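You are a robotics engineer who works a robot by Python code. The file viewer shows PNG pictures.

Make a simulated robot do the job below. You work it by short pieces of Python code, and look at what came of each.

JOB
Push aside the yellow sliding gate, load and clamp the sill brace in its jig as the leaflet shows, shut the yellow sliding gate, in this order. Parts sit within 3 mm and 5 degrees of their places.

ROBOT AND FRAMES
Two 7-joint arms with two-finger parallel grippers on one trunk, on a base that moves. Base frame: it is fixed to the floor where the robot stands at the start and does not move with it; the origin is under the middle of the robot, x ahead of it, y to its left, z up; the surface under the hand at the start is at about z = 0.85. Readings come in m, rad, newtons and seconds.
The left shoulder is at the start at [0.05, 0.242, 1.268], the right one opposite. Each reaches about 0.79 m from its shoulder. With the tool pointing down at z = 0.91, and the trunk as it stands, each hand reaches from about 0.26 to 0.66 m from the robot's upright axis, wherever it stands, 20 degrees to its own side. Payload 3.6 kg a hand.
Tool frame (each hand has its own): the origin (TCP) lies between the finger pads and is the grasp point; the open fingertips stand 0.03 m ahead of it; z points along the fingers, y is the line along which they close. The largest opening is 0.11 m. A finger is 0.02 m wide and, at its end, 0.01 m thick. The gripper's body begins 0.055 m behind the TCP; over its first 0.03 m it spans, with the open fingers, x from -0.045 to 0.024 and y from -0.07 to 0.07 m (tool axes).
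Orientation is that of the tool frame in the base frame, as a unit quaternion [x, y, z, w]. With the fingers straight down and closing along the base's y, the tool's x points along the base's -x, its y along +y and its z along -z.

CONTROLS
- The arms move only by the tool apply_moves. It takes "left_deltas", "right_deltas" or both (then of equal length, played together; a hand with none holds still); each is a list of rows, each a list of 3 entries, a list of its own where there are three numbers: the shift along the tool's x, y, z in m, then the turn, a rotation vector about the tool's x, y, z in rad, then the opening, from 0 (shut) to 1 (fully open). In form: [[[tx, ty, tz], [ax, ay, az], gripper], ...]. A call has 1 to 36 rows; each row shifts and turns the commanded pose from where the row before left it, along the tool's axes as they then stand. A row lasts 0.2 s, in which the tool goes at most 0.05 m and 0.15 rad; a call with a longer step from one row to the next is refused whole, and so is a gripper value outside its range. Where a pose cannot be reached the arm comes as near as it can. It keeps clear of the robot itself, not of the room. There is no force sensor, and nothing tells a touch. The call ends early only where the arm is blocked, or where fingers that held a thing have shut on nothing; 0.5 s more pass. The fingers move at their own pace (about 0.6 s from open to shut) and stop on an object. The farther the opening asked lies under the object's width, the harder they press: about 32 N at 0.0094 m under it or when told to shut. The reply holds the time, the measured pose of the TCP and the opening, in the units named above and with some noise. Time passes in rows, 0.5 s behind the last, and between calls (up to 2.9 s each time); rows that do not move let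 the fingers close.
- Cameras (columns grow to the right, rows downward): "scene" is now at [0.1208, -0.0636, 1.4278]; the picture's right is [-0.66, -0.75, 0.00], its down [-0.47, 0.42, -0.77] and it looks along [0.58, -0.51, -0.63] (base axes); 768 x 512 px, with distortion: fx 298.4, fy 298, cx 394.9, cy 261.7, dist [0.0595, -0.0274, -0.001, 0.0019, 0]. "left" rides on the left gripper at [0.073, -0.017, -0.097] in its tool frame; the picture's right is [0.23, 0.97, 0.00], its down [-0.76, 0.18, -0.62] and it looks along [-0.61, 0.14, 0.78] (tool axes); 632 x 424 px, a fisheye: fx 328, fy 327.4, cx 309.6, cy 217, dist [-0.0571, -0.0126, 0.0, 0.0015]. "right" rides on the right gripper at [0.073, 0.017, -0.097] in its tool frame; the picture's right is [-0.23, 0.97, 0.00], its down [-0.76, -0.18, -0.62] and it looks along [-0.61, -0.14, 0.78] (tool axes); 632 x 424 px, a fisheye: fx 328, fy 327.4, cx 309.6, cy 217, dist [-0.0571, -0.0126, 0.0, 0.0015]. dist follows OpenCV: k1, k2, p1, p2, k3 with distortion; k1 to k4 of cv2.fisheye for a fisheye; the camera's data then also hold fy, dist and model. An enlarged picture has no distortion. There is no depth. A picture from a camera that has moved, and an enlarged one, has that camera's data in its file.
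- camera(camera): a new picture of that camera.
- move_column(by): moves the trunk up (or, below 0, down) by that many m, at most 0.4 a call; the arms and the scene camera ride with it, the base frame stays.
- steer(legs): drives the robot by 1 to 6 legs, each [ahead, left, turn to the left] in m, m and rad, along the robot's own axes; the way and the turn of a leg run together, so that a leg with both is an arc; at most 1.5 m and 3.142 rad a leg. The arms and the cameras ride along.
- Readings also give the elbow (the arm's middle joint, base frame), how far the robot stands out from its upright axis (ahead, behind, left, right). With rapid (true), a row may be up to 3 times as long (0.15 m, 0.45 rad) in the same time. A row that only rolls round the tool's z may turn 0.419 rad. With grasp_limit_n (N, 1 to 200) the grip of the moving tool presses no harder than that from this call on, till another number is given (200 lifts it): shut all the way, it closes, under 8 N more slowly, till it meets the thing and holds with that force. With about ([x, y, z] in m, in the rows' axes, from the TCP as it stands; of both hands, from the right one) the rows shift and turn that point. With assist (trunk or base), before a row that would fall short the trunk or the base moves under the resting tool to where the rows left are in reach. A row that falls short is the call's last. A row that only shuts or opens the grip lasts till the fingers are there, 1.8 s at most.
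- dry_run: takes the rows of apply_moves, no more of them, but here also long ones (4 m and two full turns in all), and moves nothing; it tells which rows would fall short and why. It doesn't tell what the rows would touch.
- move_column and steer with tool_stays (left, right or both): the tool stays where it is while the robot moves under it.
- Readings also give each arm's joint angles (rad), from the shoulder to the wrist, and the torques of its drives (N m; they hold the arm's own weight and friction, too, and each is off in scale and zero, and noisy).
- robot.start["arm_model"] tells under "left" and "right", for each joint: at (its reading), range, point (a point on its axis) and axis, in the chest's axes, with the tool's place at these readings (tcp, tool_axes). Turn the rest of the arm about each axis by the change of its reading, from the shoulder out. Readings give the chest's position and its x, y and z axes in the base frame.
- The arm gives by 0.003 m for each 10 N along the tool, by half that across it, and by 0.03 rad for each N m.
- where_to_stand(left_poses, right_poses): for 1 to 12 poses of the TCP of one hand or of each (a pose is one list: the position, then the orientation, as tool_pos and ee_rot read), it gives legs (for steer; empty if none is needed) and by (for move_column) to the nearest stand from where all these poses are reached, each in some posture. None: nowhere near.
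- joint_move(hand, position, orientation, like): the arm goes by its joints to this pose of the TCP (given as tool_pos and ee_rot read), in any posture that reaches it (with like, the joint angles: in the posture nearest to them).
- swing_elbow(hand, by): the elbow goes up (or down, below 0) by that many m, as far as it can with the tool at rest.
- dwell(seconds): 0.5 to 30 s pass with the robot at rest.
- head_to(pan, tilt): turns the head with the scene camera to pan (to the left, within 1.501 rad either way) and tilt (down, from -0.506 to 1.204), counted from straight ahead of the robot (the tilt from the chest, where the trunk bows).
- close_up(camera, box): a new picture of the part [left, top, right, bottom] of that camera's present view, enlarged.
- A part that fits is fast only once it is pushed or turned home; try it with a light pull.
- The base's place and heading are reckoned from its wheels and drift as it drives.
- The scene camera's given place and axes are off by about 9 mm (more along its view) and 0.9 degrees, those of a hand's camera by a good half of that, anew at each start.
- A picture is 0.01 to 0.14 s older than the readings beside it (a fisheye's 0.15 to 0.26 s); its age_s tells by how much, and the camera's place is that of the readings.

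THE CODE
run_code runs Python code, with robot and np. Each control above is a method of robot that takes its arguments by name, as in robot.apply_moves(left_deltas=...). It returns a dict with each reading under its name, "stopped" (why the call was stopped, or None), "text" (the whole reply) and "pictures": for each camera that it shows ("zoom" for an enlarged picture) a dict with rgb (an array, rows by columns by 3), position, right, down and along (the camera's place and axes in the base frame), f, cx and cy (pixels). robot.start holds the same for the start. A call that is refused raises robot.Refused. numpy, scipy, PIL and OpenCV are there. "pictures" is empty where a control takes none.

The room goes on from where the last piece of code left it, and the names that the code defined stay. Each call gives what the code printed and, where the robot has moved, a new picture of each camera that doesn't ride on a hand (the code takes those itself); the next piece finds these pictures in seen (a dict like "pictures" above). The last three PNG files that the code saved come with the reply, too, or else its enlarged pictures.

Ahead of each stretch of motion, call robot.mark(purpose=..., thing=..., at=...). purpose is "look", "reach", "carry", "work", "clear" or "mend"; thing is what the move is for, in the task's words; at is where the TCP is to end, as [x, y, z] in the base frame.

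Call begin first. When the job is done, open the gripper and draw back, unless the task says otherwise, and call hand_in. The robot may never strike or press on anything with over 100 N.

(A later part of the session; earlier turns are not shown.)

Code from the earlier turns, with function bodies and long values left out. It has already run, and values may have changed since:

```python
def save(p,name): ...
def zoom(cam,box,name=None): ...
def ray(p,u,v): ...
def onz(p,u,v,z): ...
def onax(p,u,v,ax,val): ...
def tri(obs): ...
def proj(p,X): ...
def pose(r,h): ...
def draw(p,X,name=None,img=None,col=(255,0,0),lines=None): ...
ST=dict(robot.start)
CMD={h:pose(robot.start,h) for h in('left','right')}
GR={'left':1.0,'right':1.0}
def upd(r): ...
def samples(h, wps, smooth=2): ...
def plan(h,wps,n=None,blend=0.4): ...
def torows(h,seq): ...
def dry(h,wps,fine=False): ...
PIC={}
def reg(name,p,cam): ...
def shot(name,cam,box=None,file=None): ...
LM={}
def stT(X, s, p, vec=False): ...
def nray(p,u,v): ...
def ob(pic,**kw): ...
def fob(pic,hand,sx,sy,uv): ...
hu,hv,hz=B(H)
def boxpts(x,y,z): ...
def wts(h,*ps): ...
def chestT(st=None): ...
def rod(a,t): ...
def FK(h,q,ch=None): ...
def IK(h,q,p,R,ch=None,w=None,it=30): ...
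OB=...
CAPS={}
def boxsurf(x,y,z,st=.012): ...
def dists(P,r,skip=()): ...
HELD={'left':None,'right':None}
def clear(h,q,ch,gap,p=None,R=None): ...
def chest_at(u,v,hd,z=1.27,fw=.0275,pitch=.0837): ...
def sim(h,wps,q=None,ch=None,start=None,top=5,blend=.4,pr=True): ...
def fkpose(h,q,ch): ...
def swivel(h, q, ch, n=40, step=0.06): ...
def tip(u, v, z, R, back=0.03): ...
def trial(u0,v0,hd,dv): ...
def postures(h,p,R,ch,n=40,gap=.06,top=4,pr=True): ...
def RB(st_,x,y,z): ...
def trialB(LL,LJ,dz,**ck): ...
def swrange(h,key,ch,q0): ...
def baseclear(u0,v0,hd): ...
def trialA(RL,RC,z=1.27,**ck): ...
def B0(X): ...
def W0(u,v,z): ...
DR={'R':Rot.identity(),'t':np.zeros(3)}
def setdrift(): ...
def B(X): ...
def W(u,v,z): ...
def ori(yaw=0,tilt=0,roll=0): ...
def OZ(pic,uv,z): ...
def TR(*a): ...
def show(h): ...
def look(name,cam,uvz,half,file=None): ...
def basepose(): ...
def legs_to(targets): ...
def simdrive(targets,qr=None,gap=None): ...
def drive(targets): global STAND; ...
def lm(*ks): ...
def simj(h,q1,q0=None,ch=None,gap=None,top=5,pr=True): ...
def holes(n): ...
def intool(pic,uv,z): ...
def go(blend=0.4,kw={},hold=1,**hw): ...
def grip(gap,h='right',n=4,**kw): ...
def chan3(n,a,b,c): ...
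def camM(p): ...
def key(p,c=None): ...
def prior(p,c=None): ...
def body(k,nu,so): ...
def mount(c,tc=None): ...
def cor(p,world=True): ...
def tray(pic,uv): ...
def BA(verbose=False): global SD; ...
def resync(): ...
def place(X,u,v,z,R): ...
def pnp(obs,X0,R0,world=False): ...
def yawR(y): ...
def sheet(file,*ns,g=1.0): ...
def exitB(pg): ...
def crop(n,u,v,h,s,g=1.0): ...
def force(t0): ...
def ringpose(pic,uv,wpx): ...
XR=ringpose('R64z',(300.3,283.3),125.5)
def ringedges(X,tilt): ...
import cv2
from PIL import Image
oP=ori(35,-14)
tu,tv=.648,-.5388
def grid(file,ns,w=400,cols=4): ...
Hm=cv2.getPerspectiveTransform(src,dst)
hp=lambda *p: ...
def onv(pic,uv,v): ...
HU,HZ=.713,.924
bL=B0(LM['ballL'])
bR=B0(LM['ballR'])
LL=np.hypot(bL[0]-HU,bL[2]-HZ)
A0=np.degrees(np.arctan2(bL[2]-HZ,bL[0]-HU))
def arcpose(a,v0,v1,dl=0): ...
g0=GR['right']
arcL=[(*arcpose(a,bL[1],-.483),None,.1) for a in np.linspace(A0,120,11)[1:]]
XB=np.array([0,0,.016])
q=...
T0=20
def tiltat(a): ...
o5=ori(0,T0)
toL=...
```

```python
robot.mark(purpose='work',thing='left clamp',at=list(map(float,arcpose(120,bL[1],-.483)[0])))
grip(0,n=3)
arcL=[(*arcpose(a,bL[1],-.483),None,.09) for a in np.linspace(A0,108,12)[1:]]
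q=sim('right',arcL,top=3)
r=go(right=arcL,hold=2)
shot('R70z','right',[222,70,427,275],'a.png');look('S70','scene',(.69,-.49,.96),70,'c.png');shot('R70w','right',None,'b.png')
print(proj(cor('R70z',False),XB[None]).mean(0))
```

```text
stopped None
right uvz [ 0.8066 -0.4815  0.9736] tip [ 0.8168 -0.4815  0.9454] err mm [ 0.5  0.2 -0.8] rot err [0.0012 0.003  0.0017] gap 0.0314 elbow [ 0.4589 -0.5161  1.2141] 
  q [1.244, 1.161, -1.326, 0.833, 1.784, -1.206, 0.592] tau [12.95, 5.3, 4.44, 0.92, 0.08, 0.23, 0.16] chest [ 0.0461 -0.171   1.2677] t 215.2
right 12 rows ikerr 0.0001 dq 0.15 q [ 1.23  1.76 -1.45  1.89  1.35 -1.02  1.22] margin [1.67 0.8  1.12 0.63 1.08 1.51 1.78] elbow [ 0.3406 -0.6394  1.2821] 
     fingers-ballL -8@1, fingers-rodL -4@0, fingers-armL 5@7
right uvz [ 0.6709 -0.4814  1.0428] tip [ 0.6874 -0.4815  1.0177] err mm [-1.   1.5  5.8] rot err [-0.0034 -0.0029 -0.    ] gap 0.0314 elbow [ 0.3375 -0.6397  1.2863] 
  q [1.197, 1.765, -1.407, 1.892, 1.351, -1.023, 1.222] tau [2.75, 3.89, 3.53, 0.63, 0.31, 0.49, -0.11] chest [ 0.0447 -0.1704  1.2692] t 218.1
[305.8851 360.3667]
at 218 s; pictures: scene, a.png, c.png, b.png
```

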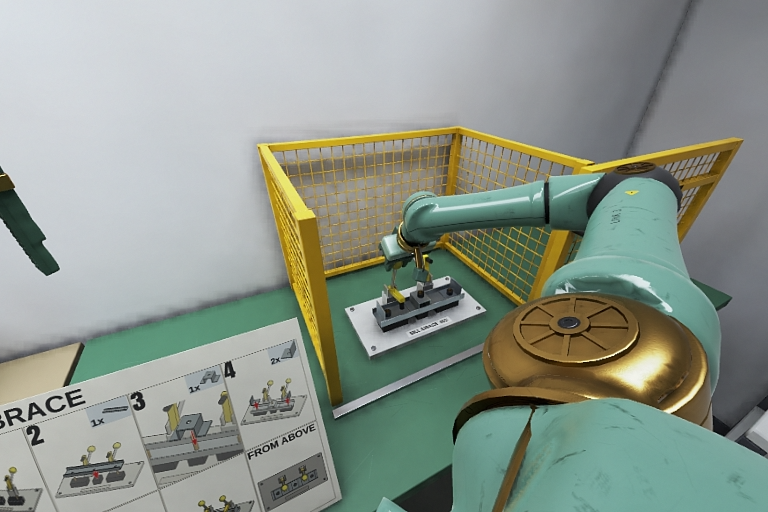

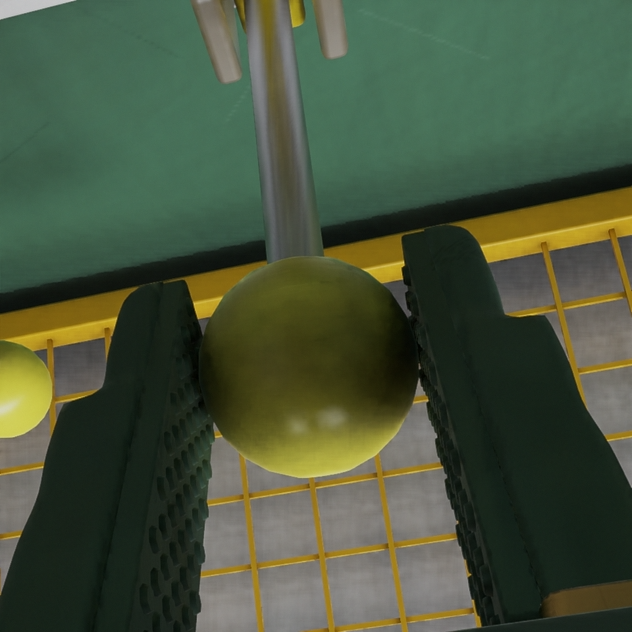

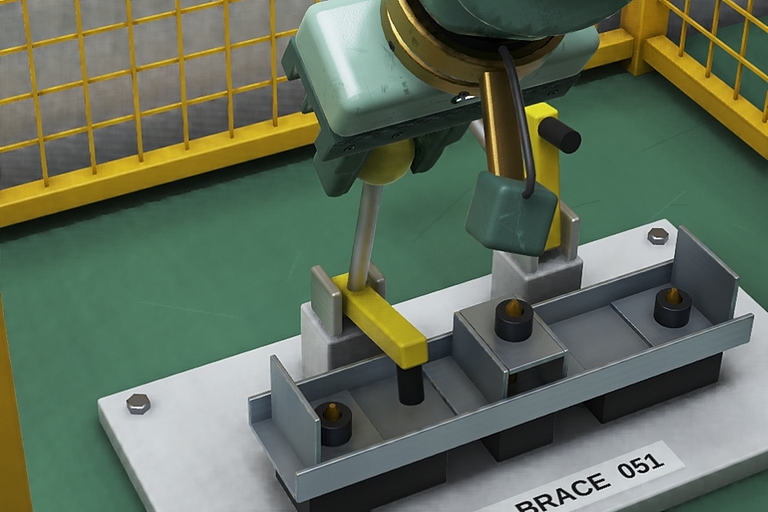

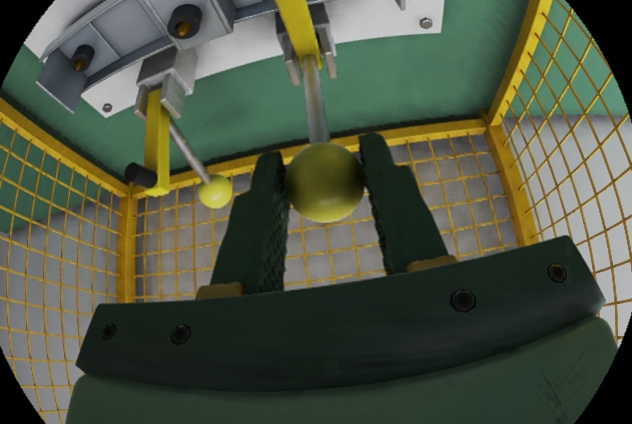

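```python
ob('S70',boltBL=(138,402),boltBR=(658.5,233.5),pinL=(333,404),pinM=(514.5,300),pinR=(674.5,290));ob('R70w',boltBL=(426,23.5),boltBR=(107,108),ballR=(215.5,191.5));BA();setdrift()
Pc,Rc=CMD['right'];resync();Pt,Rt=CMD['right'];CMD['right']=(Pc,Rc)
def ballin(pic,uv,w):
    o_,d=tray(pic,uv);q=cor(pic,False);d=d/np.linalg.norm(d);return o_+d*.0162/np.sin(np.arctan(w/2/q['f']))
X0=ballin('R69z',(305.5,359.5),221);X1=ballin('R70z',(308.5,366.5),221);print(X0,X1)
b1=B(Pt+Rt.apply(X1-X0+XB));print('ball now',b1)
v_=b1[1];r1,r2=onv('S70',(372.5,186),v_),onv('S70',(356.5,286),v_);print('rod',r1,r2,np.degrees(np.arctan2(r1[2]-r2[2],r1[0]-r2[0])))
print('arm top end',onv('S70',(414,343),v_),'arm top back',onv('S70',(345,275),v_),'pad bottom',onv('S70',(411.5,396),v_))
for hu_ in(.709,.711,.713):
    # hinge z from equal radii
    hz_=((b1[0]-hu_)**2+b1[2]**2-(bL[0]-hu_)**2-bL[2]**2)/(2*(b1[2]-bL[2]));L_=np.hypot(b1[0]-hu_,b1[2]-hz_)
    print(hu_,hz_,L_,np.degrees(np.arctan2(bL[2]-hz_,bL[0]-hu_)),np.degrees(np.arctan2(b1[2]-hz_,b1[0]-hu_)),np.degrees(np.arccos((.6613-hu_)/L_)))
```

```text
rms 0.62 [(('R11b', -1, 1), 2.9, 0.8), (('S17', 'bMFL'), 2.5, 1.7), (('S17', 'bMFR'), 2.1, 1.5), (('R17w', 'pinR'), 1.9, 1.3), (('S6a', 'angAtl'), 1.8, 1.4)]
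true-cmd mm [-1.   0.7  6. ] rot [-0.003  -0.0027  0.0004] tip [ 0.6875 -0.4825  1.0179]
[-0.0008 -0.0002  0.0177] [-0.0018  0.0001  0.0171]
ball now [ 0.6803 -0.4822  1.0306]
rod [ 0.6857 -0.4822  1.0062] [ 0.7013 -0.4822  0.9368] 102.68432201458693
arm top end [ 0.6421 -0.4822  0.9468] arm top back [ 0.7141 -0.4822  0.9344] pad bottom [ 0.6428 -0.4822  0.9139]
0.709 0.9269579179195003 0.1075605872749138 17.51395592390607 105.4761265517358 116.32555450304449
0.711 0.930640699565511 0.10458550772453654 15.919443828864758 107.0706386467766 118.37297471999261
0.713 0.93432348121152 0.10169612912190189 14.232955988737382 108.75712648690408 120.5558005183161
at 218 s; pictures: none, as the robot has not moved
```

```python
HU,HZ,LL=.709,.927,.1074;A0=17.5
def tiltat(a): return float(np.interp(a,[A0,92.5,127.5],[T0,T0,T0+35]))
XBn=X1-X0+XB
def arcpose(a,v,X):
    R=ori(0,tiltat(a));return place(X,HU+LL*np.cos(np.radians(a)),v,HZ+LL*np.sin(np.radians(a)),R),R
def lever(X):
    p,R=pose(ST,'right');b=B(p+R.apply(X));print('ball',b,'angle %.1f'%np.degrees(np.arctan2(b[2]-HZ,b[0]-HU)),'radius %.4f'%np.hypot(b[2]-HZ,b[0]-HU))
t0=np.array(ST['right_joint torques'])
r=go(right=[(*arcpose(a,-.4828,XBn),None,.04) for a in (108,112,116,119)],hold=2)
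lever(XBn);print('F',force(t0))
shot('R71z','right',[222,70,427,275],'a.png');look('S71','scene',(.69,-.49,.96),70,'c.png');shot('R71w','right',None,'b.png')
```

```text
right uvz [ 0.6489 -0.4812  1.0327] tip [ 0.6706 -0.4813  1.012 ] err mm [3.8 1.8 1.8] rot err [-0.0045  0.0036  0.0017] gap 0.0314 elbow [ 0.3129 -0.6519  1.2894] 
  q [1.253, 1.862, -1.627, 2.086, 0.764, -0.86, 1.62] tau [2.38, 4.53, 4.18, 2.14, 0.14, 0.24, 0.12] chest [ 0.0474 -0.1696  1.2678] t 219.8
ball [ 0.6607 -0.481   1.0227] angle 116.8 radius 0.1072
F [ 5.6819  0.3999 -5.1158]
at 220 s; pictures: scene, a.png, c.png, b.png
```

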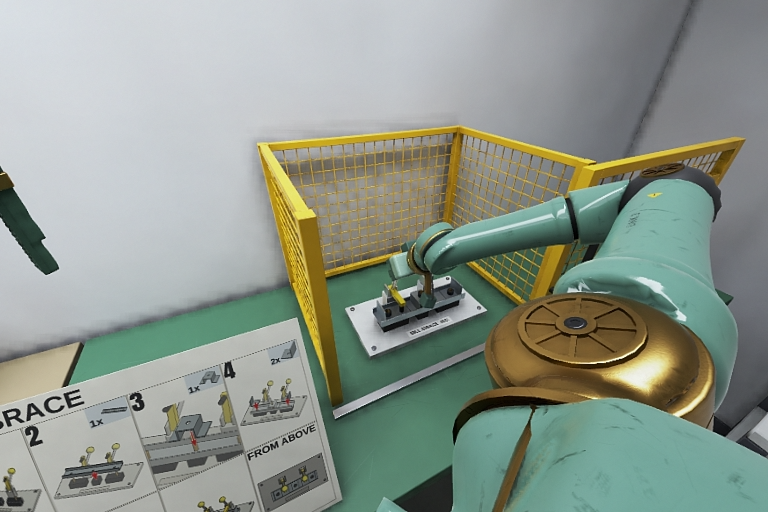

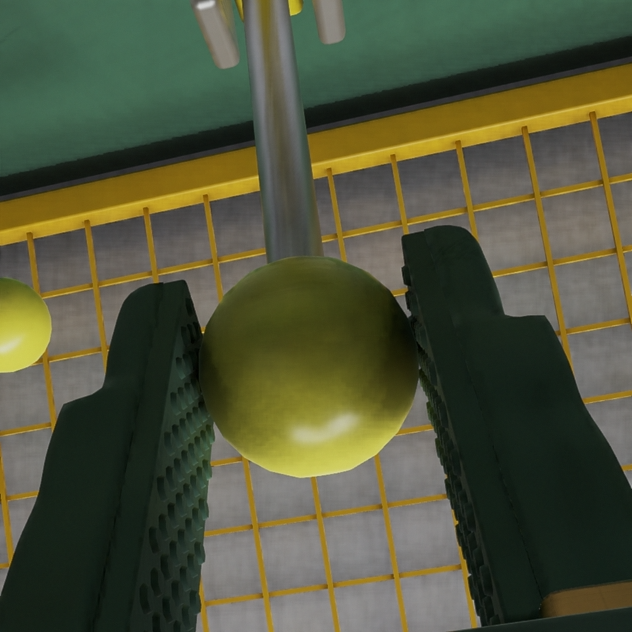

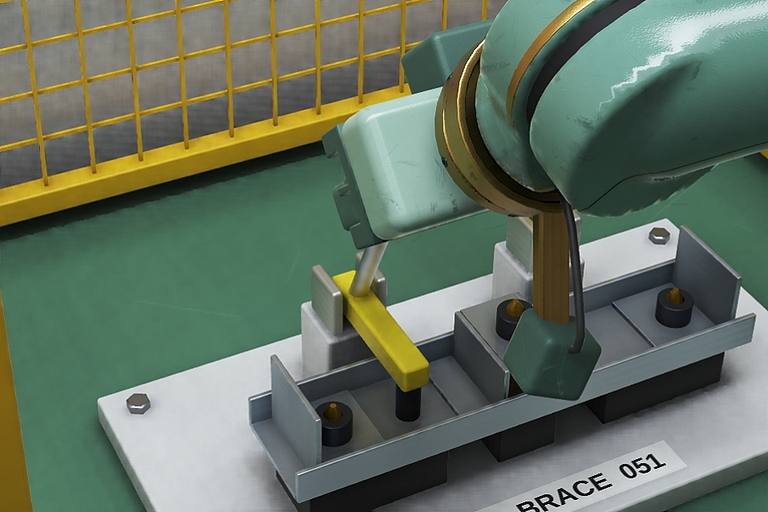

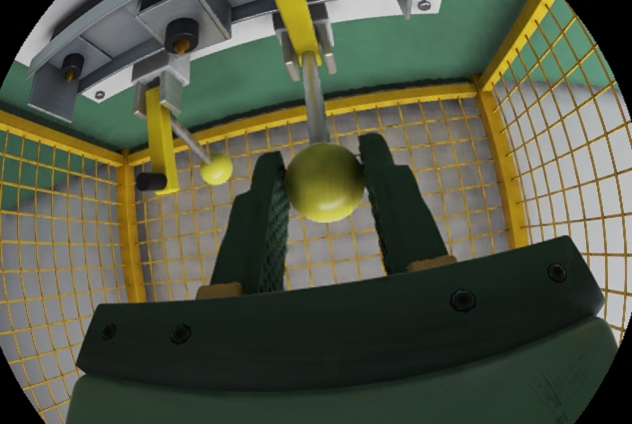

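```python
look('S71p','scene',(.665,-.483,.92),30)
print('arm top end',onv('S71',(414.5,367),-.4822),'pad bottom',onv('S71',(408,413),-.4822))
t1=np.array(ST['right_joint torques'])
def pushpose(a,v,X,d):
    p,R=arcpose(a,v,X);return p+DR['R'].inv().apply(W0(-np.sin(np.radians(a)),0,np.cos(np.radians(a))))*d,R
r=go(right=[(*pushpose(119,-.4828,XBn,.008),None,.02)],hold=2)
lever(XBn);print('F',force(t1))
look('S72p','scene',(.665,-.483,.92),30);sheet('a.png','S71p','S72p');shot('R72z','right',[222,70,427,275],'b.png')
```

```text
arm top end [ 0.6431 -0.4822  0.9315] pad bottom [ 0.6478 -0.4822  0.8988]
right uvz [ 0.6487 -0.4813  1.0324] tip [ 0.6708 -0.4813  1.0121] err mm [10.6  1.8  5.4] rot err [-0.0021 -0.0159  0.0017] gap 0.0314 elbow [ 0.3131 -0.653   1.2891] 
  q [1.258, 1.869, -1.641, 2.096, 0.717, -0.857, 1.655] tau [-3.92, 3.68, -3.22, 5.74, 2.59, 0.65, 0.02] chest [ 0.0481 -0.1702  1.2676] t 221.1
ball [ 0.6607 -0.481   1.0226] angle 116.8 radius 0.1071
F [14.2595 -0.7062  8.9309]
at 221 s; pictures: scene, a.png, b.png
```

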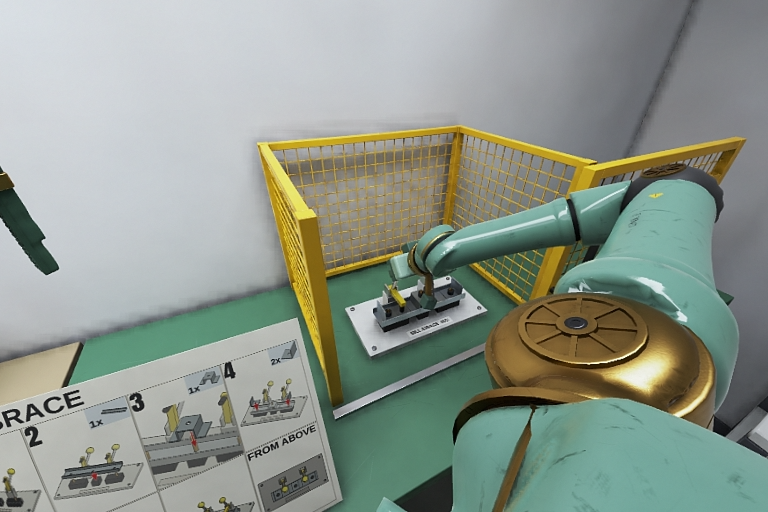

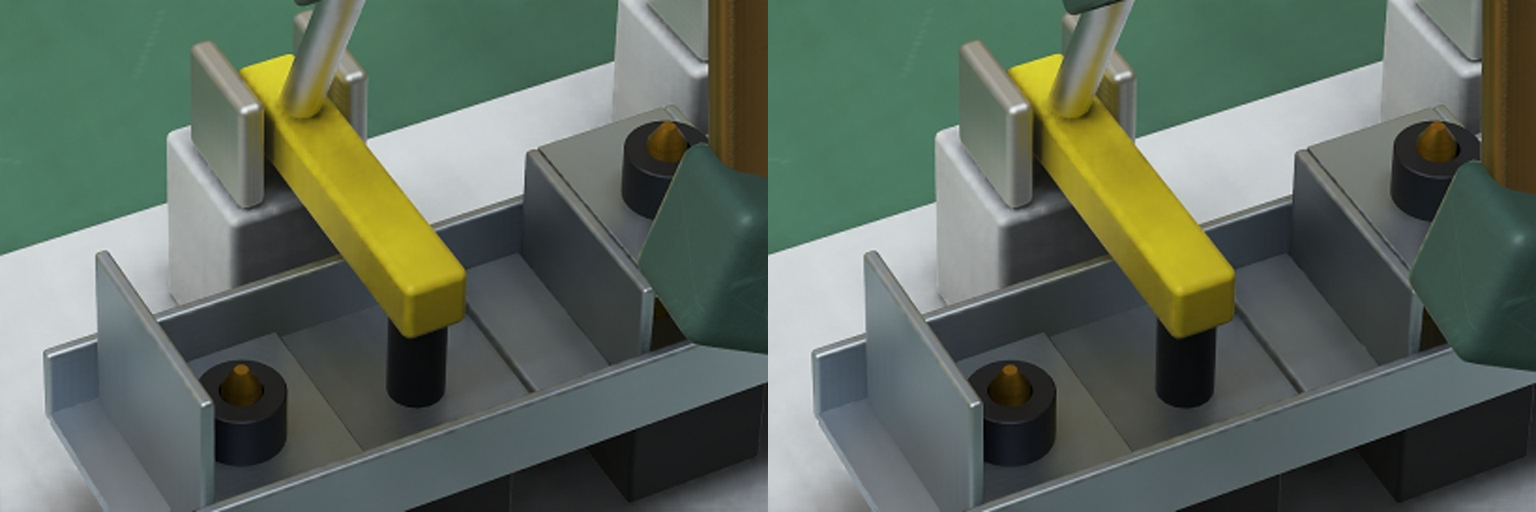

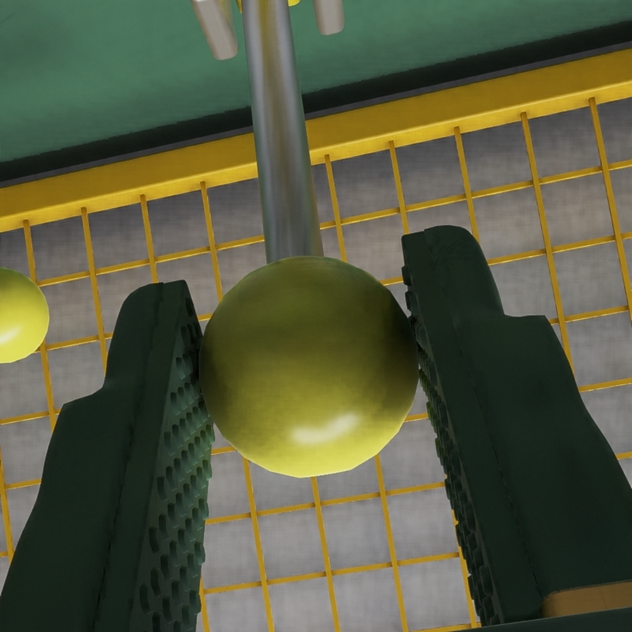

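```python
def closedcaps(s,v):
    CAPS['arm'+s]=((.712,v,.927),(.645,v,.927),.011);CAPS['pad'+s]=((.648,v,.9),(.648,v,.927),.007);CAPS['ball'+s]=((.661,v,1.023),(.6611,v,1.023),.0165);CAPS['rod'+s]=((.709,v,.927),(.661,v,1.023),.005)
closedcaps('L',-.4822)
neutral=(arcpose(117.2,-.4828,XBn)[0],CMD['right'][1])
neutral=(place(XBn,.6603,-.4828,1.0224,CMD['right'][1]),CMD['right'][1])
oR_=ori(0,25)
toR=[(place(XB,.665,-.4828,1.065,ori(0,38)),ori(0,38),None,.15),(place(XB,.735,-.565,1.065,ori(0,28)),ori(0,28),None,.22),(place(XB,bR[0]-.022,bR[1],1.015,oR_),oR_,.055,.2),(place(XB,*bR,oR_),oR_,.055,.12)]
g0=GR['right'];GR['right']=.055/.11
q=sim('right',toR,start=neutral,top=12);GR['right']=g0
dry('right',toR,False)
```

```text
right 11 rows ikerr 0.0001 dq 0.27 q [ 1.16  1.24 -1.29  0.61  1.97 -1.05  0.17] margin [1.73 0.69 0.99 0.43 0.89 1.72 1.44] elbow [ 0.4481 -0.5399  1.2123] 
     fingers-ballL 10@1, fingers-ballR 13@9, cam-padR 21@10, fingers-rodL 21@1, fingers-rodR 23@9, cam-armR 26@10, body-armR 31@10, fingers-armR 35@5, flange-armR 37@10, body-padR 38@10, fingers-padR 42@5, flange-padR 43@10
every row is in reach
at 221 s; pictures: scene
```

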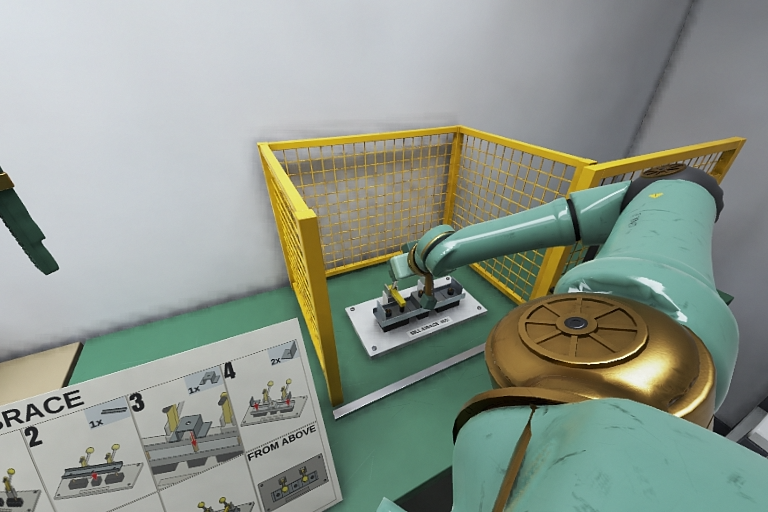

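```python
robot.mark(purpose='clear',thing='left clamp',at=list(map(float,toR[0][0])))
go(right=[(*neutral,None,.05)],hold=0)
grip(.055,n=2)
toR[0]=(place(XB,.665,-.4828,1.072,ori(0,38)),ori(0,38),None,.15)
robot.mark(purpose='reach',thing='right clamp',at=list(map(float,toR[-1][0])))
r=go(right=toR,hold=2)
shot('R73z','right',[222,70,427,275],'a.png');look('S73','scene',(.70,-.54,.96),75,'c.png');look('S73p','scene',(.665,-.483,.92),30);sheet('b.png','S72p','S73p')
print(proj(cor('R73z',False),XB[None]).mean(0))
```

```text
right uvz [ 0.6488 -0.4812  1.0327] tip [ 0.6705 -0.4813  1.0119] err mm [0.4 1.8 0.3] rot err [-0.0021  0.0058  0.0006] gap 0.0314 elbow [ 0.3135 -0.6497  1.2851] 
  q [1.248, 1.861, -1.618, 2.082, 0.773, -0.86, 1.613] tau [3.63, 4.44, 6.91, 0.45, -0.46, 0.33, 0.03] chest [ 0.0471 -0.1715  1.2675] t 222.1
stopped None
right uvz [ 0.6498 -0.4806  1.0338] tip [ 0.6714 -0.4806  1.013 ] err mm [1.3 2.5 1.4] rot err [-0.0021  0.0058  0.0006] gap 0.0554 elbow [ 0.3122 -0.6506  1.2871] 
  q [1.248, 1.861, -1.613, 2.08, 0.784, -0.862, 1.606] tau [3.67, 5.63, 6.03, 0.1, -0.5, 0.05, 0.04] chest [ 0.047  -0.1715  1.2676] t 222.9
right uvz [ 0.8063 -0.5909  0.9741] tip [ 0.8189 -0.5907  0.9469] err mm [ 1.3  2.9 -0. ] rot err [0.002  0.0043 0.0077] gap 0.0554 elbow [ 0.4493 -0.5335  1.2101] 
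  q [1.173, 1.215, -1.299, 0.564, 1.984, -1.059, 0.143] tau [10.52, 8.48, 2.96, -0.34, -0.06, 0.46, 0.09] chest [ 0.0465 -0.1708  1.2691] t 225.6
[305.8892 360.5673]
at 226 s; pictures: scene, a.png, c.png, b.png
```

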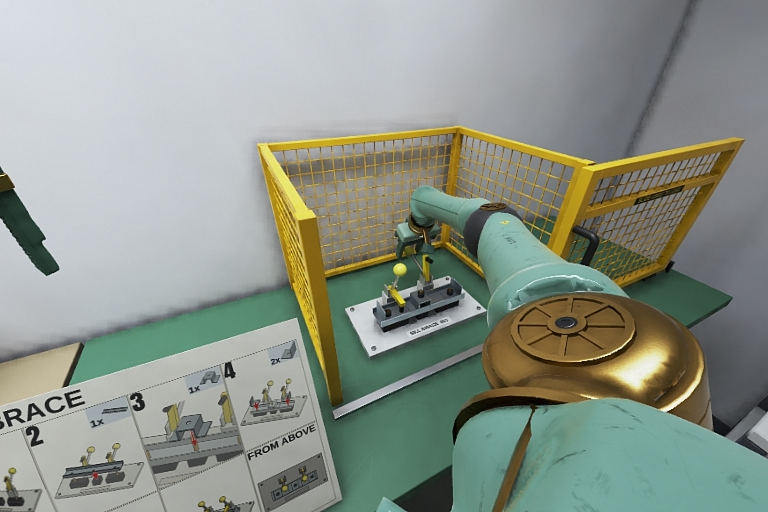

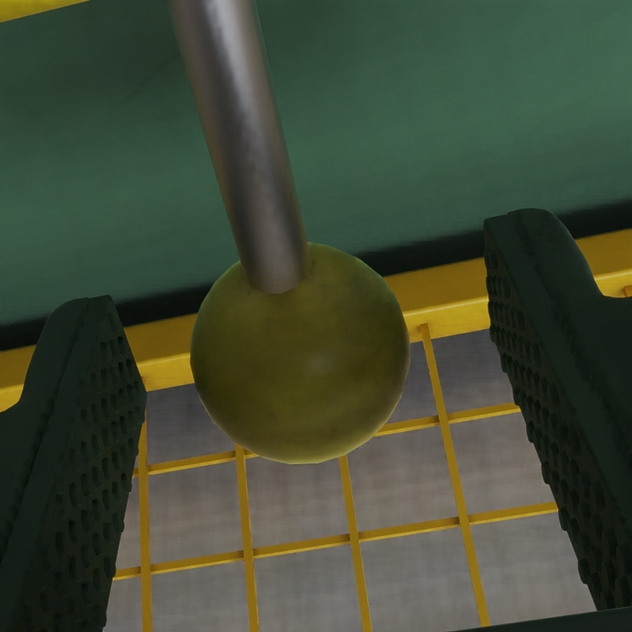

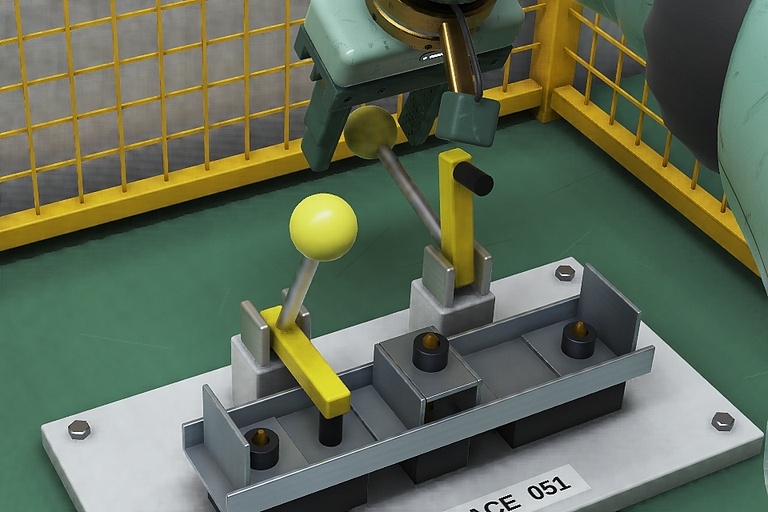

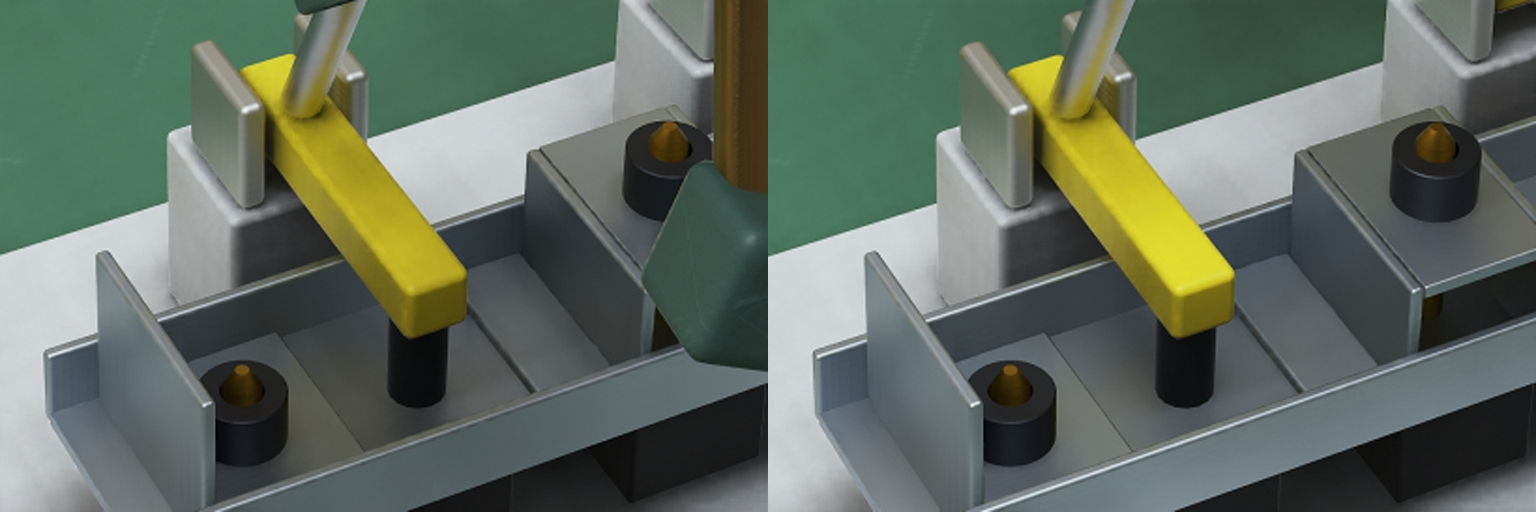

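```python
T0=25
def tiltat(a): return float(np.interp(a,[A0,104,124],[T0,T0,T0+20]))
vR=-.5948
arcR=[(*arcpose(a,vR,XB),None,.09 if a<108 else .05) for a in list(np.linspace(A0,105,11)[1:])+[112,119]]+[(*pushpose(119,vR,XB,.007),None,.025)]
print(B(arcpose(A0,vR,XB)[0]),B(CMD['right'][0]))
keep={k:CAPS.pop(k) for k in('ballR','rodR','armR','padR')}
q=sim('right',arcR,top=8);CAPS.update(keep);dry('right',arcR,True)
```

```text
[ 0.8047 -0.5948  0.9738] [ 0.805  -0.5938  0.9741]
right 16 rows ikerr 0.0002 dq 0.18 q [ 1.21  2.01 -1.64  1.84  1.22 -0.55  0.95] margin [1.75 0.55 0.93 0.59 0.89 1.76 2.05] elbow [ 0.2723 -0.6631  1.3114] 
     fingers-ballL 56@11, cam-ballL 57@0, fingers-pinM 58@15, fingers-postR 66@1, fingers-angR 66@15, fingers-rodL 67@11, cam-rodL 69@0, body-ballL 69@7
every row is in reach
at 226 s; pictures: scene
```

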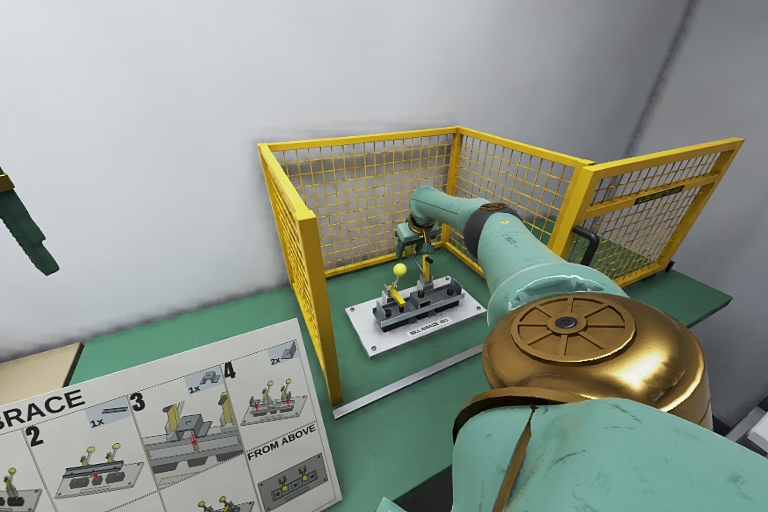

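```python
robot.mark(purpose='work',thing='right clamp',at=list(map(float,arcpose(117,vR,XB)[0])))
grip(0,n=3)
r=go(right=arcR,hold=2);lever(XB);tp=np.array(ST['right_joint torques'])
shot('R74z','right',[222,70,427,275],'a.png');look('S74','scene',(.68,-.54,.95),70,'c.png');shot('R74w','right',None,'b.png')
```

```text
stopped None
right uvz [ 0.8063 -0.5923  0.9736] tip [ 0.8189 -0.5922  0.9464] err mm [ 1.3  1.5 -0.5] rot err [0.0001 0.004  0.0073] gap 0.0312 elbow [ 0.4493 -0.5335  1.2101] 
  q [1.175, 1.216, -1.299, 0.565, 1.983, -1.061, 0.145] tau [9.81, 7.01, 3.5, -0.15, 0.48, 0.16, -0.04] chest [ 0.0467 -0.1711  1.2691] t 226.6
right uvz [ 0.6498 -0.5929  1.0347] tip [ 0.6695 -0.5931  1.012 ] err mm [9.3 1.9 4.9] rot err [-0.006  -0.0168 -0.0006] gap 0.0312 elbow [ 0.2727 -0.6612  1.309 ] 
  q [1.236, 2.0, -1.634, 1.829, 1.21, -0.562, 0.948] tau [-5.37, 6.79, -4.63, 4.01, 1.72, -1.64, 0.15] chest [ 0.0474 -0.1695  1.2708] t 230.4
ball [ 0.6603 -0.593   1.0226] angle 117.0 radius 0.1073
at 230 s; pictures: scene, a.png, c.png, b.png
```

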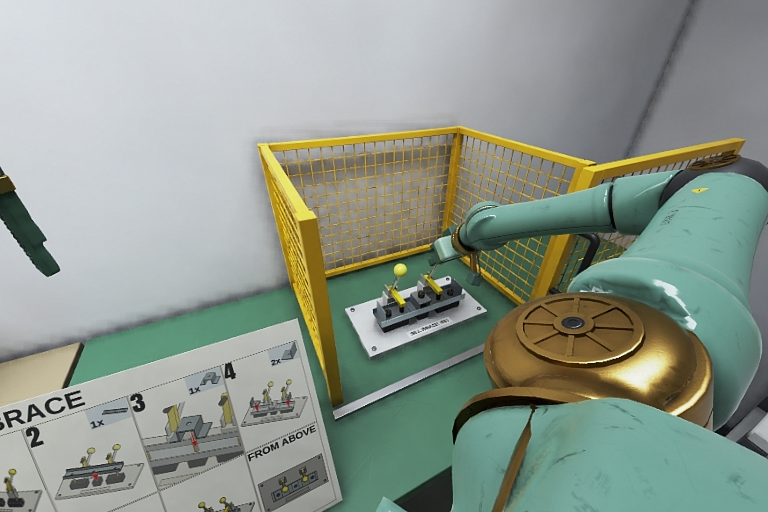

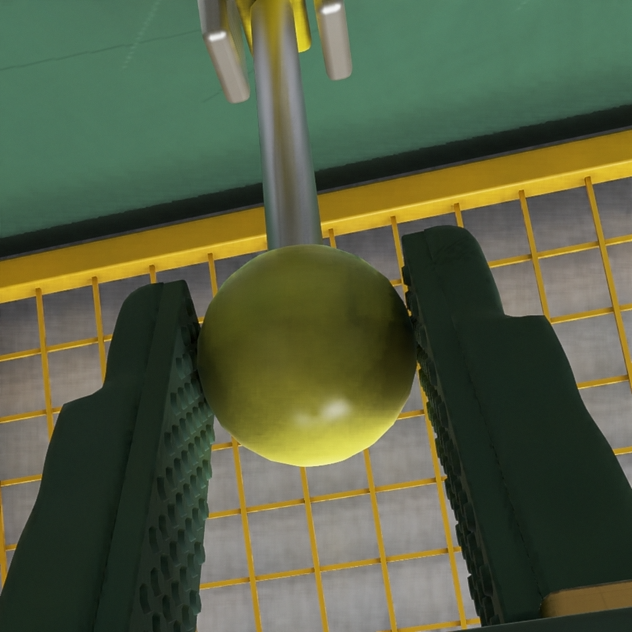

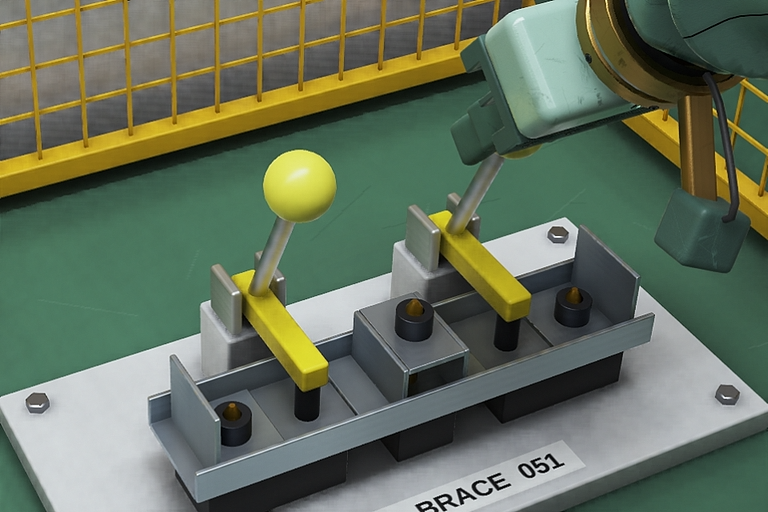

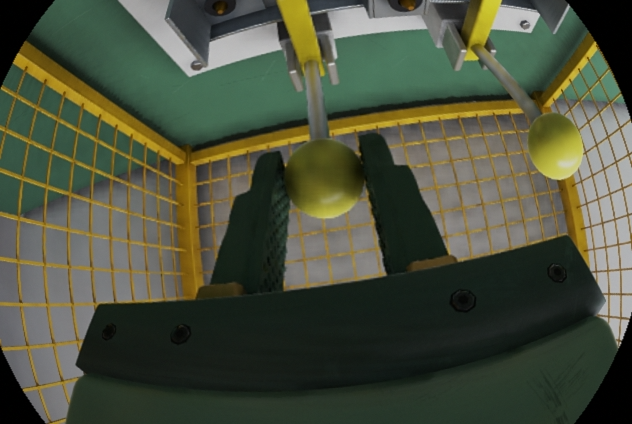

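```python
closedcaps('R',-.5945);print(hu,hv,basepose(),ST['text'][-900:])
Rn=CMD['right'][1];neutral=(place(XB,.6600,vR,1.0224,Rn),Rn)
g0=GR['right'];GR['right']=.05/.11
oX=ori(15,25)
out=[(place(XB,.635,vR,1.06,Rn),Rn,None,.15),(W(.53,-.55,1.20),oX,None,.25)]
q=sim('right',out,start=neutral,top=6)
oG=ori(0,25)
for st_ in [(0,-.185,14),(0,-.12,14),(-.02,-.15,18),(0,-.05,14)]:
    print('---',st_);simdrive([st_],q,.05)
    ch=chest_at(*st_);p0=fkpose('right',q,ch);print(B(p0[0]))
    w1=[(W(.385,-.76,1.22),oG,None,.25),(W(.405,-.787,1.21),oG,None,.15),(W(hu-.004,-.787,1.154),oG,None,.1)]
    q1=sim('right',w1,q=q,ch=ch,start=p0,top=6)
    keep={k:OB.pop(k) for k in('handle',)}
    q2=sim('right',[(W(hu-.004,hv+.004,1.154),oG,None,.14)],q=q1,ch=ch,start=w1[-1][:2],top=6);OB.update(keep)
GR['right']=g0
```

```text
0.43355293176525944 -0.2646376869566167 [ 0.0193 -0.186  32.7887] clock: 0.0
left_tool_pos: [0.4625, -0.0612, 1.3102]
left_ee_rot: [0.0, 1.0, 0.0, 0.0]
left_finger_gap: 0.1101
left_joint angles: [2.171, -0.119, -1.581, 0.939, 2.861, -2.276, 1.937]
left_joint torques: [11.57, 2.29, 5.42, -2.91, 0.09, 0.08, 0.15]
left_elbow: [0.3144, 0.1786, 1.4204]
right_tool_pos: [0.3459, -0.4609, 1.2809]
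right_ee_rot: [0.0, 1.0, 0.0, -0.001]
right_finger_gap: 0.11
right_joint angles: [0.194, 2.318, -0.079, 1.796, 2.861, -1.773, 0.663]
right_joint torques: [6.72, 10.25, 4.68, -3.88, -0.02, 0.02, 0.04]
right_elbow: [0.0548, -0.4719, 1.4824]
trunk travel left (down, up): [-0.383, 0.38]
robot x, y, heading: [0.0017, 0.0002, 0.0]
stands out: [0.519, 0.27, 0.301, 0.542]
chest position: [0.0291, 0.0006, 1.27]
chest axes: [[0.9965, 0.0, -0.0837], [0.0, 1.0, 0.0002], [0.0837, -0.0002, 0.9965]]
head pan, tilt: [-0.724, 0.684]
right 7 rows ikerr 0.0001 dq 0.26 q [ 1.08  2.41 -1.06  2.11  2.25 -1.18  0.44] margin [1.75 0.16 0.96 0.4  0.61 1.68 2.1 ] elbow [ 0.1743 -0.6464  1.3983] 
     fingers-ballR 10@0, fingers-rodR 21@0, fingers-ballL 60@0, body-ballR 62@0, fingers-pinM 69@0, fingers-rodL 72@0
--- (0, -0.185, 14)
drive end [-0.    -0.185 14.   ] base clear 0.256 [(('left', 'fingers', 'cageL'), 0.062), (('right', 'fingers', 'handle'), 0.062), (('right', 'body', 'gate'), 0.081), (('right', 'fingers', 'gate'), 0.086)]
[ 0.3602 -0.6946  1.2   ]
right 8 rows ikerr 0.0001 dq 0.17 q [ 1.08  2.09 -1.16  1.63  2.26 -1.21  0.13] margin [1.88 0.18 1.41 0.46 0.48 1.52 2.61] elbow [ 0.0715 -0.7088  1.3496] 
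     fingers-handle 12@5, fingers-gate 21@7, body-gate 28@7, body-handle 46@7, fingers-cageR 47@7, flange-gate 50@7
right 21 rows ikerr 0.0002 dq 0.33 q [-0.59  2.56  0.81  2.33  1.89 -1.25  2.17] margin [0.56 0.   1.41 0.04 0.61 1.33 0.83] elbow [ 0.3217 -0.5108  1.4692] 
     fingers-gate 21@0, body-gate 28@0, fingers-cageR 47@0, flange-gate 50@0, wrist-gate 52@0, fingers-cageL 54@18
--- (0, -0.12, 14)
drive end [-0.   -0.12 14.  ] base clear 0.228 [(('right', 'body', 'gate'), 0.118), (('right', 'fingers', 'handle'), 0.119), (('left', 'fingers', 'cageL'), 0.124), (('right', 'fingers', 'gate'), 0.131)]
[ 0.3602 -0.6296  1.2   ]
right 9 rows ikerr 0.0001 dq 0.22 q [ 1.11  2.   -1.17  1.32  2.36 -1.33 -0.07] margin [1.85 0.17 1.39 0.45 0.42 1.4  2.61] elbow [ 0.0945 -0.6495  1.332 ] 
     fingers-handle 12@6, fingers-gate 21@8, body-gate 28@8, body-handle 46@8, fingers-cageR 47@8, flange-gate 50@8
right 21 rows ikerr 0.0001 dq 0.33 q [-0.41  2.4   0.58  2.43  1.83 -1.17  2.01] margin [0.74 0.17 1.39 0.04 0.51 1.38 0.99] elbow [ 0.2834 -0.5036  1.469 ] 
     fingers-gate 21@0, body-gate 28@0, fingers-cageR 47@0, flange-gate 50@0, wrist-gate 51@0, fingers-cageL 54@18
--- (-0.02, -0.15, 18)
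drive end [-0.02 -0.15 18.  ] base clear 0.267 [(('right', 'fingers', 'handle'), 0.112), (('right', 'body', 'gate'), 0.113), (('right', 'fingers', 'gate'), 0.125), (('left', 'fingers', 'cageL'), 0.133)]
[ 0.3749 -0.6332  1.2   ]
right 9 rows ikerr 0.0002 dq 0.19 q [ 1.15  2.08 -1.23  1.42  2.33 -1.28 -0.  ] margin [1.82 0.17 1.33 0.45 0.44 1.45 2.6 ] elbow [ 0.0848 -0.67    1.3392] 
     fingers-handle 12@6, fingers-gate 21@8, body-gate 28@8, body-handle 46@8, fingers-cageR 47@8, flange-gate 50@8
right 21 rows ikerr 0.0002 dq 0.28 q [-0.42  2.43  0.57  2.38  1.85 -1.17  2.05] margin [0.73 0.13 1.33 0.05 0.54 1.4  0.95] elbow [ 0.2922 -0.5034  1.4732] 
     fingers-gate 21@0, body-gate 28@0, fingers-cageR 47@0, flange-gate 50@0, wrist-gate 52@0, fingers-cageL 54@18
--- (0, -0.05, 14)
drive end [-0.   -0.05 14.  ] base clear 0.205 [(('right', 'body', 'gate'), 0.148), (('right', 'wrist', 'gate'), 0.162), (('left', 'fingers', 'leaf'), 0.165), (('right', 'fingers', 'gate'), 0.167)]
[ 0.3602 -0.5596  1.2   ]
right 11 rows ikerr 0.0001 dq 0.26 q [ 1.06  1.81 -1.05  0.83  2.44 -1.53 -0.28] margin [1.85 0.17 1.46 0.45 0.37 1.2  2.6 ] elbow [ 0.147  -0.5806  1.3087] 
     fingers-handle 12@9, fingers-gate 21@10, body-gate 28@10, body-handle 46@10, fingers-cageR 47@10, flange-gate 50@10
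right 21 rows ikerr 0.0002 dq 0.23 q [-0.15  2.19  0.28  2.48  1.8  -1.18  1.78] margin [1.   0.37 1.41 0.04 0.41 1.37 1.22] elbow [ 0.2328 -0.4974  1.4451] 
     fingers-gate 21@0, body-gate 28@0, fingers-cageR 47@0, flange-gate 50@0, wrist-gate 51@0, fingers-cageL 54@18
at 230 s; pictures: none, as the robot has not moved
```

```python
robot.mark(purpose='clear',thing='right clamp',at=list(map(float,out[-1][0])))
go(right=[(*neutral,None,.05)],hold=0)
grip(.05,n=2);print('press force was',-force(tp))
r=go(right=out,hold=1)
look('S75','scene',(.66,-.54,.94),62,'a.png');look('R75','right',(.66,-.54,.92),130,'b.png');shot('R75w','right',None,'c.png')
```

```text
right uvz [ 0.6502 -0.593   1.035 ] tip [ 0.6693 -0.593   1.0119] err mm [0.4 1.8 0.3] rot err [-0.0023  0.0053 -0.0004] gap 0.0312 elbow [ 0.2759 -0.6615  1.3135] 
  q [1.213, 1.988, -1.607, 1.812, 1.276, -0.579, 0.904] tau [1.27, 7.21, 6.72, -1.63, -0.28, 0.36, -0.01] chest [ 0.0461 -0.1701  1.2694] t 231.5
stopped None
right uvz [ 0.6505 -0.5934  1.0361] tip [ 0.6696 -0.5935  1.013 ] err mm [0.8 1.4 1.4] rot err [-0.0023  0.0053 -0.0004] gap 0.0502 elbow [ 0.2793 -0.6614  1.3113] 
  q [1.211, 1.986, -1.604, 1.81, 1.281, -0.581, 0.901] tau [1.73, 6.11, 6.4, -0.8, -0.26, 0.38, 0.07] chest [ 0.0461 -0.1703  1.2695] t 232.4
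press force was [22.3034 -3.1223  8.7671]
right uvz [ 0.5327 -0.5469  1.2012] tip [ 0.5449 -0.5437  1.174 ] err mm [2.7 3.1 1.2] rot err [-0.0052 -0.0006  0.0029] gap 0.0502 elbow [ 0.1734 -0.6477  1.3943] 
  q [1.079, 2.389, -1.038, 2.101, 2.257, -1.211, 0.461] tau [-1.56, 6.07, 5.71, -3.07, 0.0, 0.24, 0.04] chest [ 0.0459 -0.1697  1.2682] t 234.4
at 234 s; pictures: scene, a.png, b.png, c.png
```

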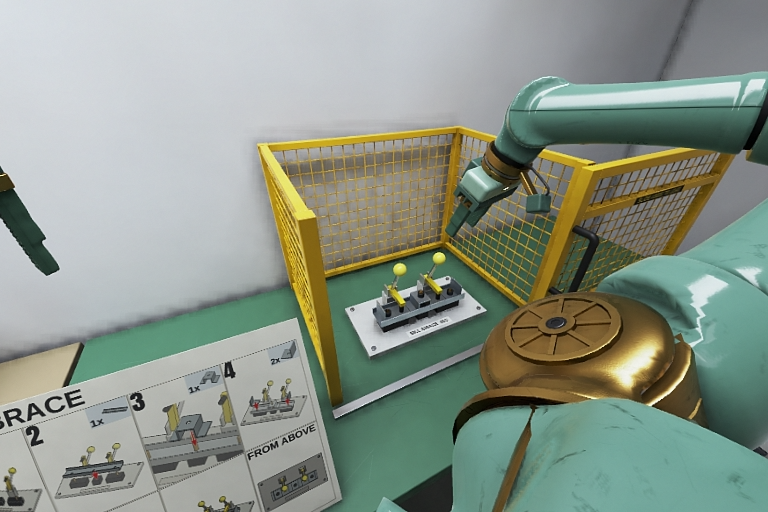

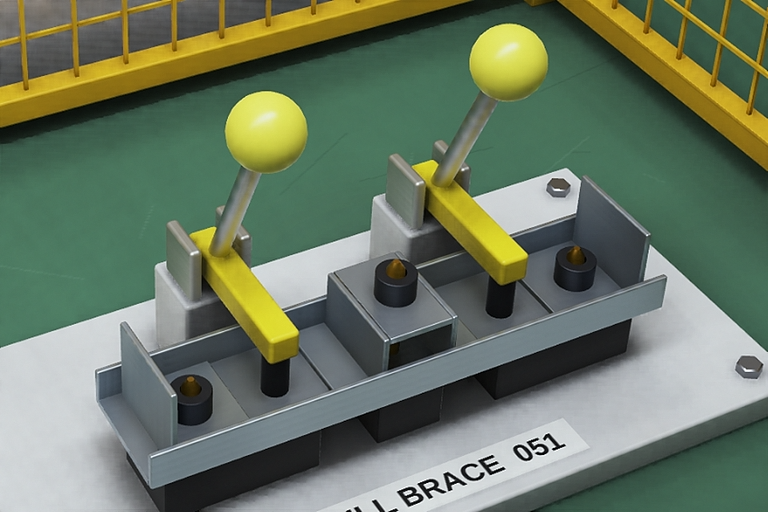

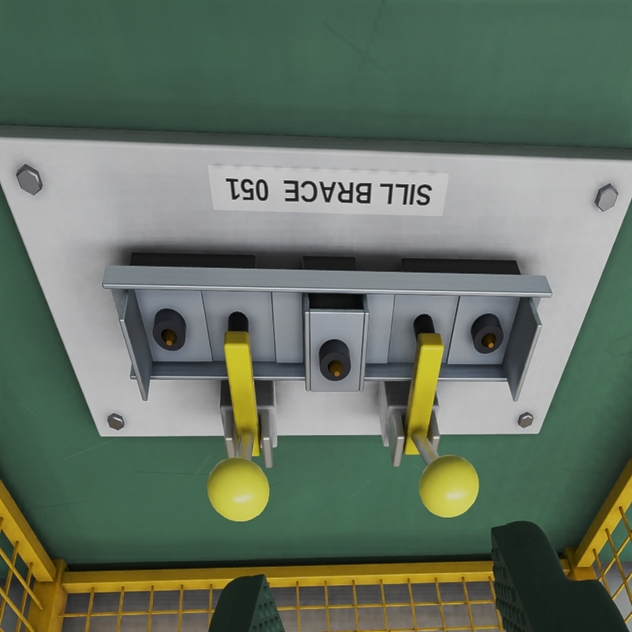

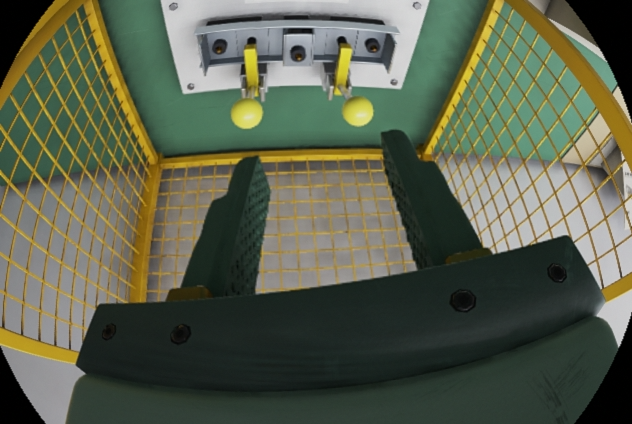

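```python
ob('R75',boltFR=(28,181),boltFL=(607.5,198.5),boltBR=(115,423),boltBL=(526.5,421));ob('S75',boltBR=(559,185),boltFR=(749.5,364.5));BA();setdrift();resync()
look('R75a','right',(.648,-.54,.91),105)
def rect_pic(pic,z,s=5000):
    uu=np.arange(.70,.60,-1/s);vv=np.arange(-.40,-.68,-1/s);G_=np.array(np.meshgrid(uu,vv,indexing='ij')).reshape(2,-1).T
    e1,e2=W0(1,0,0),W0(0,1,0);X_=G_[:,:1]*e1+G_[:,1:]*e2+np.array([0,0,z]);m=proj(cor(pic),X_).reshape(len(uu),len(vv),2).astype(np.float32)
    return cv2.remap(PIC[pic]['rgb'],m[...,0],m[...,1],cv2.INTER_CUBIC),G_,(len(uu),len(vv))
a1,G_,sh=rect_pic('R75a',.900);a2,_,_=rect_pic('R75a',.9125);a3,_,_=rect_pic('R75a',.9375)
m=cv2.perspectiveTransform(G_[None].astype(np.float32),np.linalg.inv(Hm))[0].reshape(*sh,2);lf=cv2.remap(PIC['S68a']['rgb'],m[...,0],m[...,1],cv2.INTER_CUBIC)
ed=(cv2.GaussianBlur(lf.astype(np.float32).mean(2),(0,0),2)-cv2.GaussianBlur(lf.astype(np.float32).mean(2),(0,0),6))<-7
def ov(a_):
    a_=a_.copy();a_[ed]=(.55*a_[ed]+.45*np.array([255,0,0])).astype(np.uint8);return a_
Image.fromarray(np.vstack([ov(a1),ov(a2),ov(a3)])).save('a.png')
look('S75h','scene',(.44,-.787,1.10),50,'b.png');print(proj(cor('S75h'),W0(hu,-.787,1.147)).mean(0))
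```

```text
rms 0.62 [(('R11b', -1, 1), 2.9, 0.8), (('S17', 'bMFL'), 2.5, 1.7), (('S17', 'bMFR'), 2.2, 1.5), (('R17w', 'pinR'), 1.9, 1.3), (('S6a', 'angAtl'), 1.8, 1.4)]
true-cmd mm [2.  1.1 1.3] rot [-0.0061  0.0009  0.0029] tip [ 0.544  -0.5461  1.174 ]
[475.4625 114.6397]
at 234 s; pictures: a.png, b.png
```

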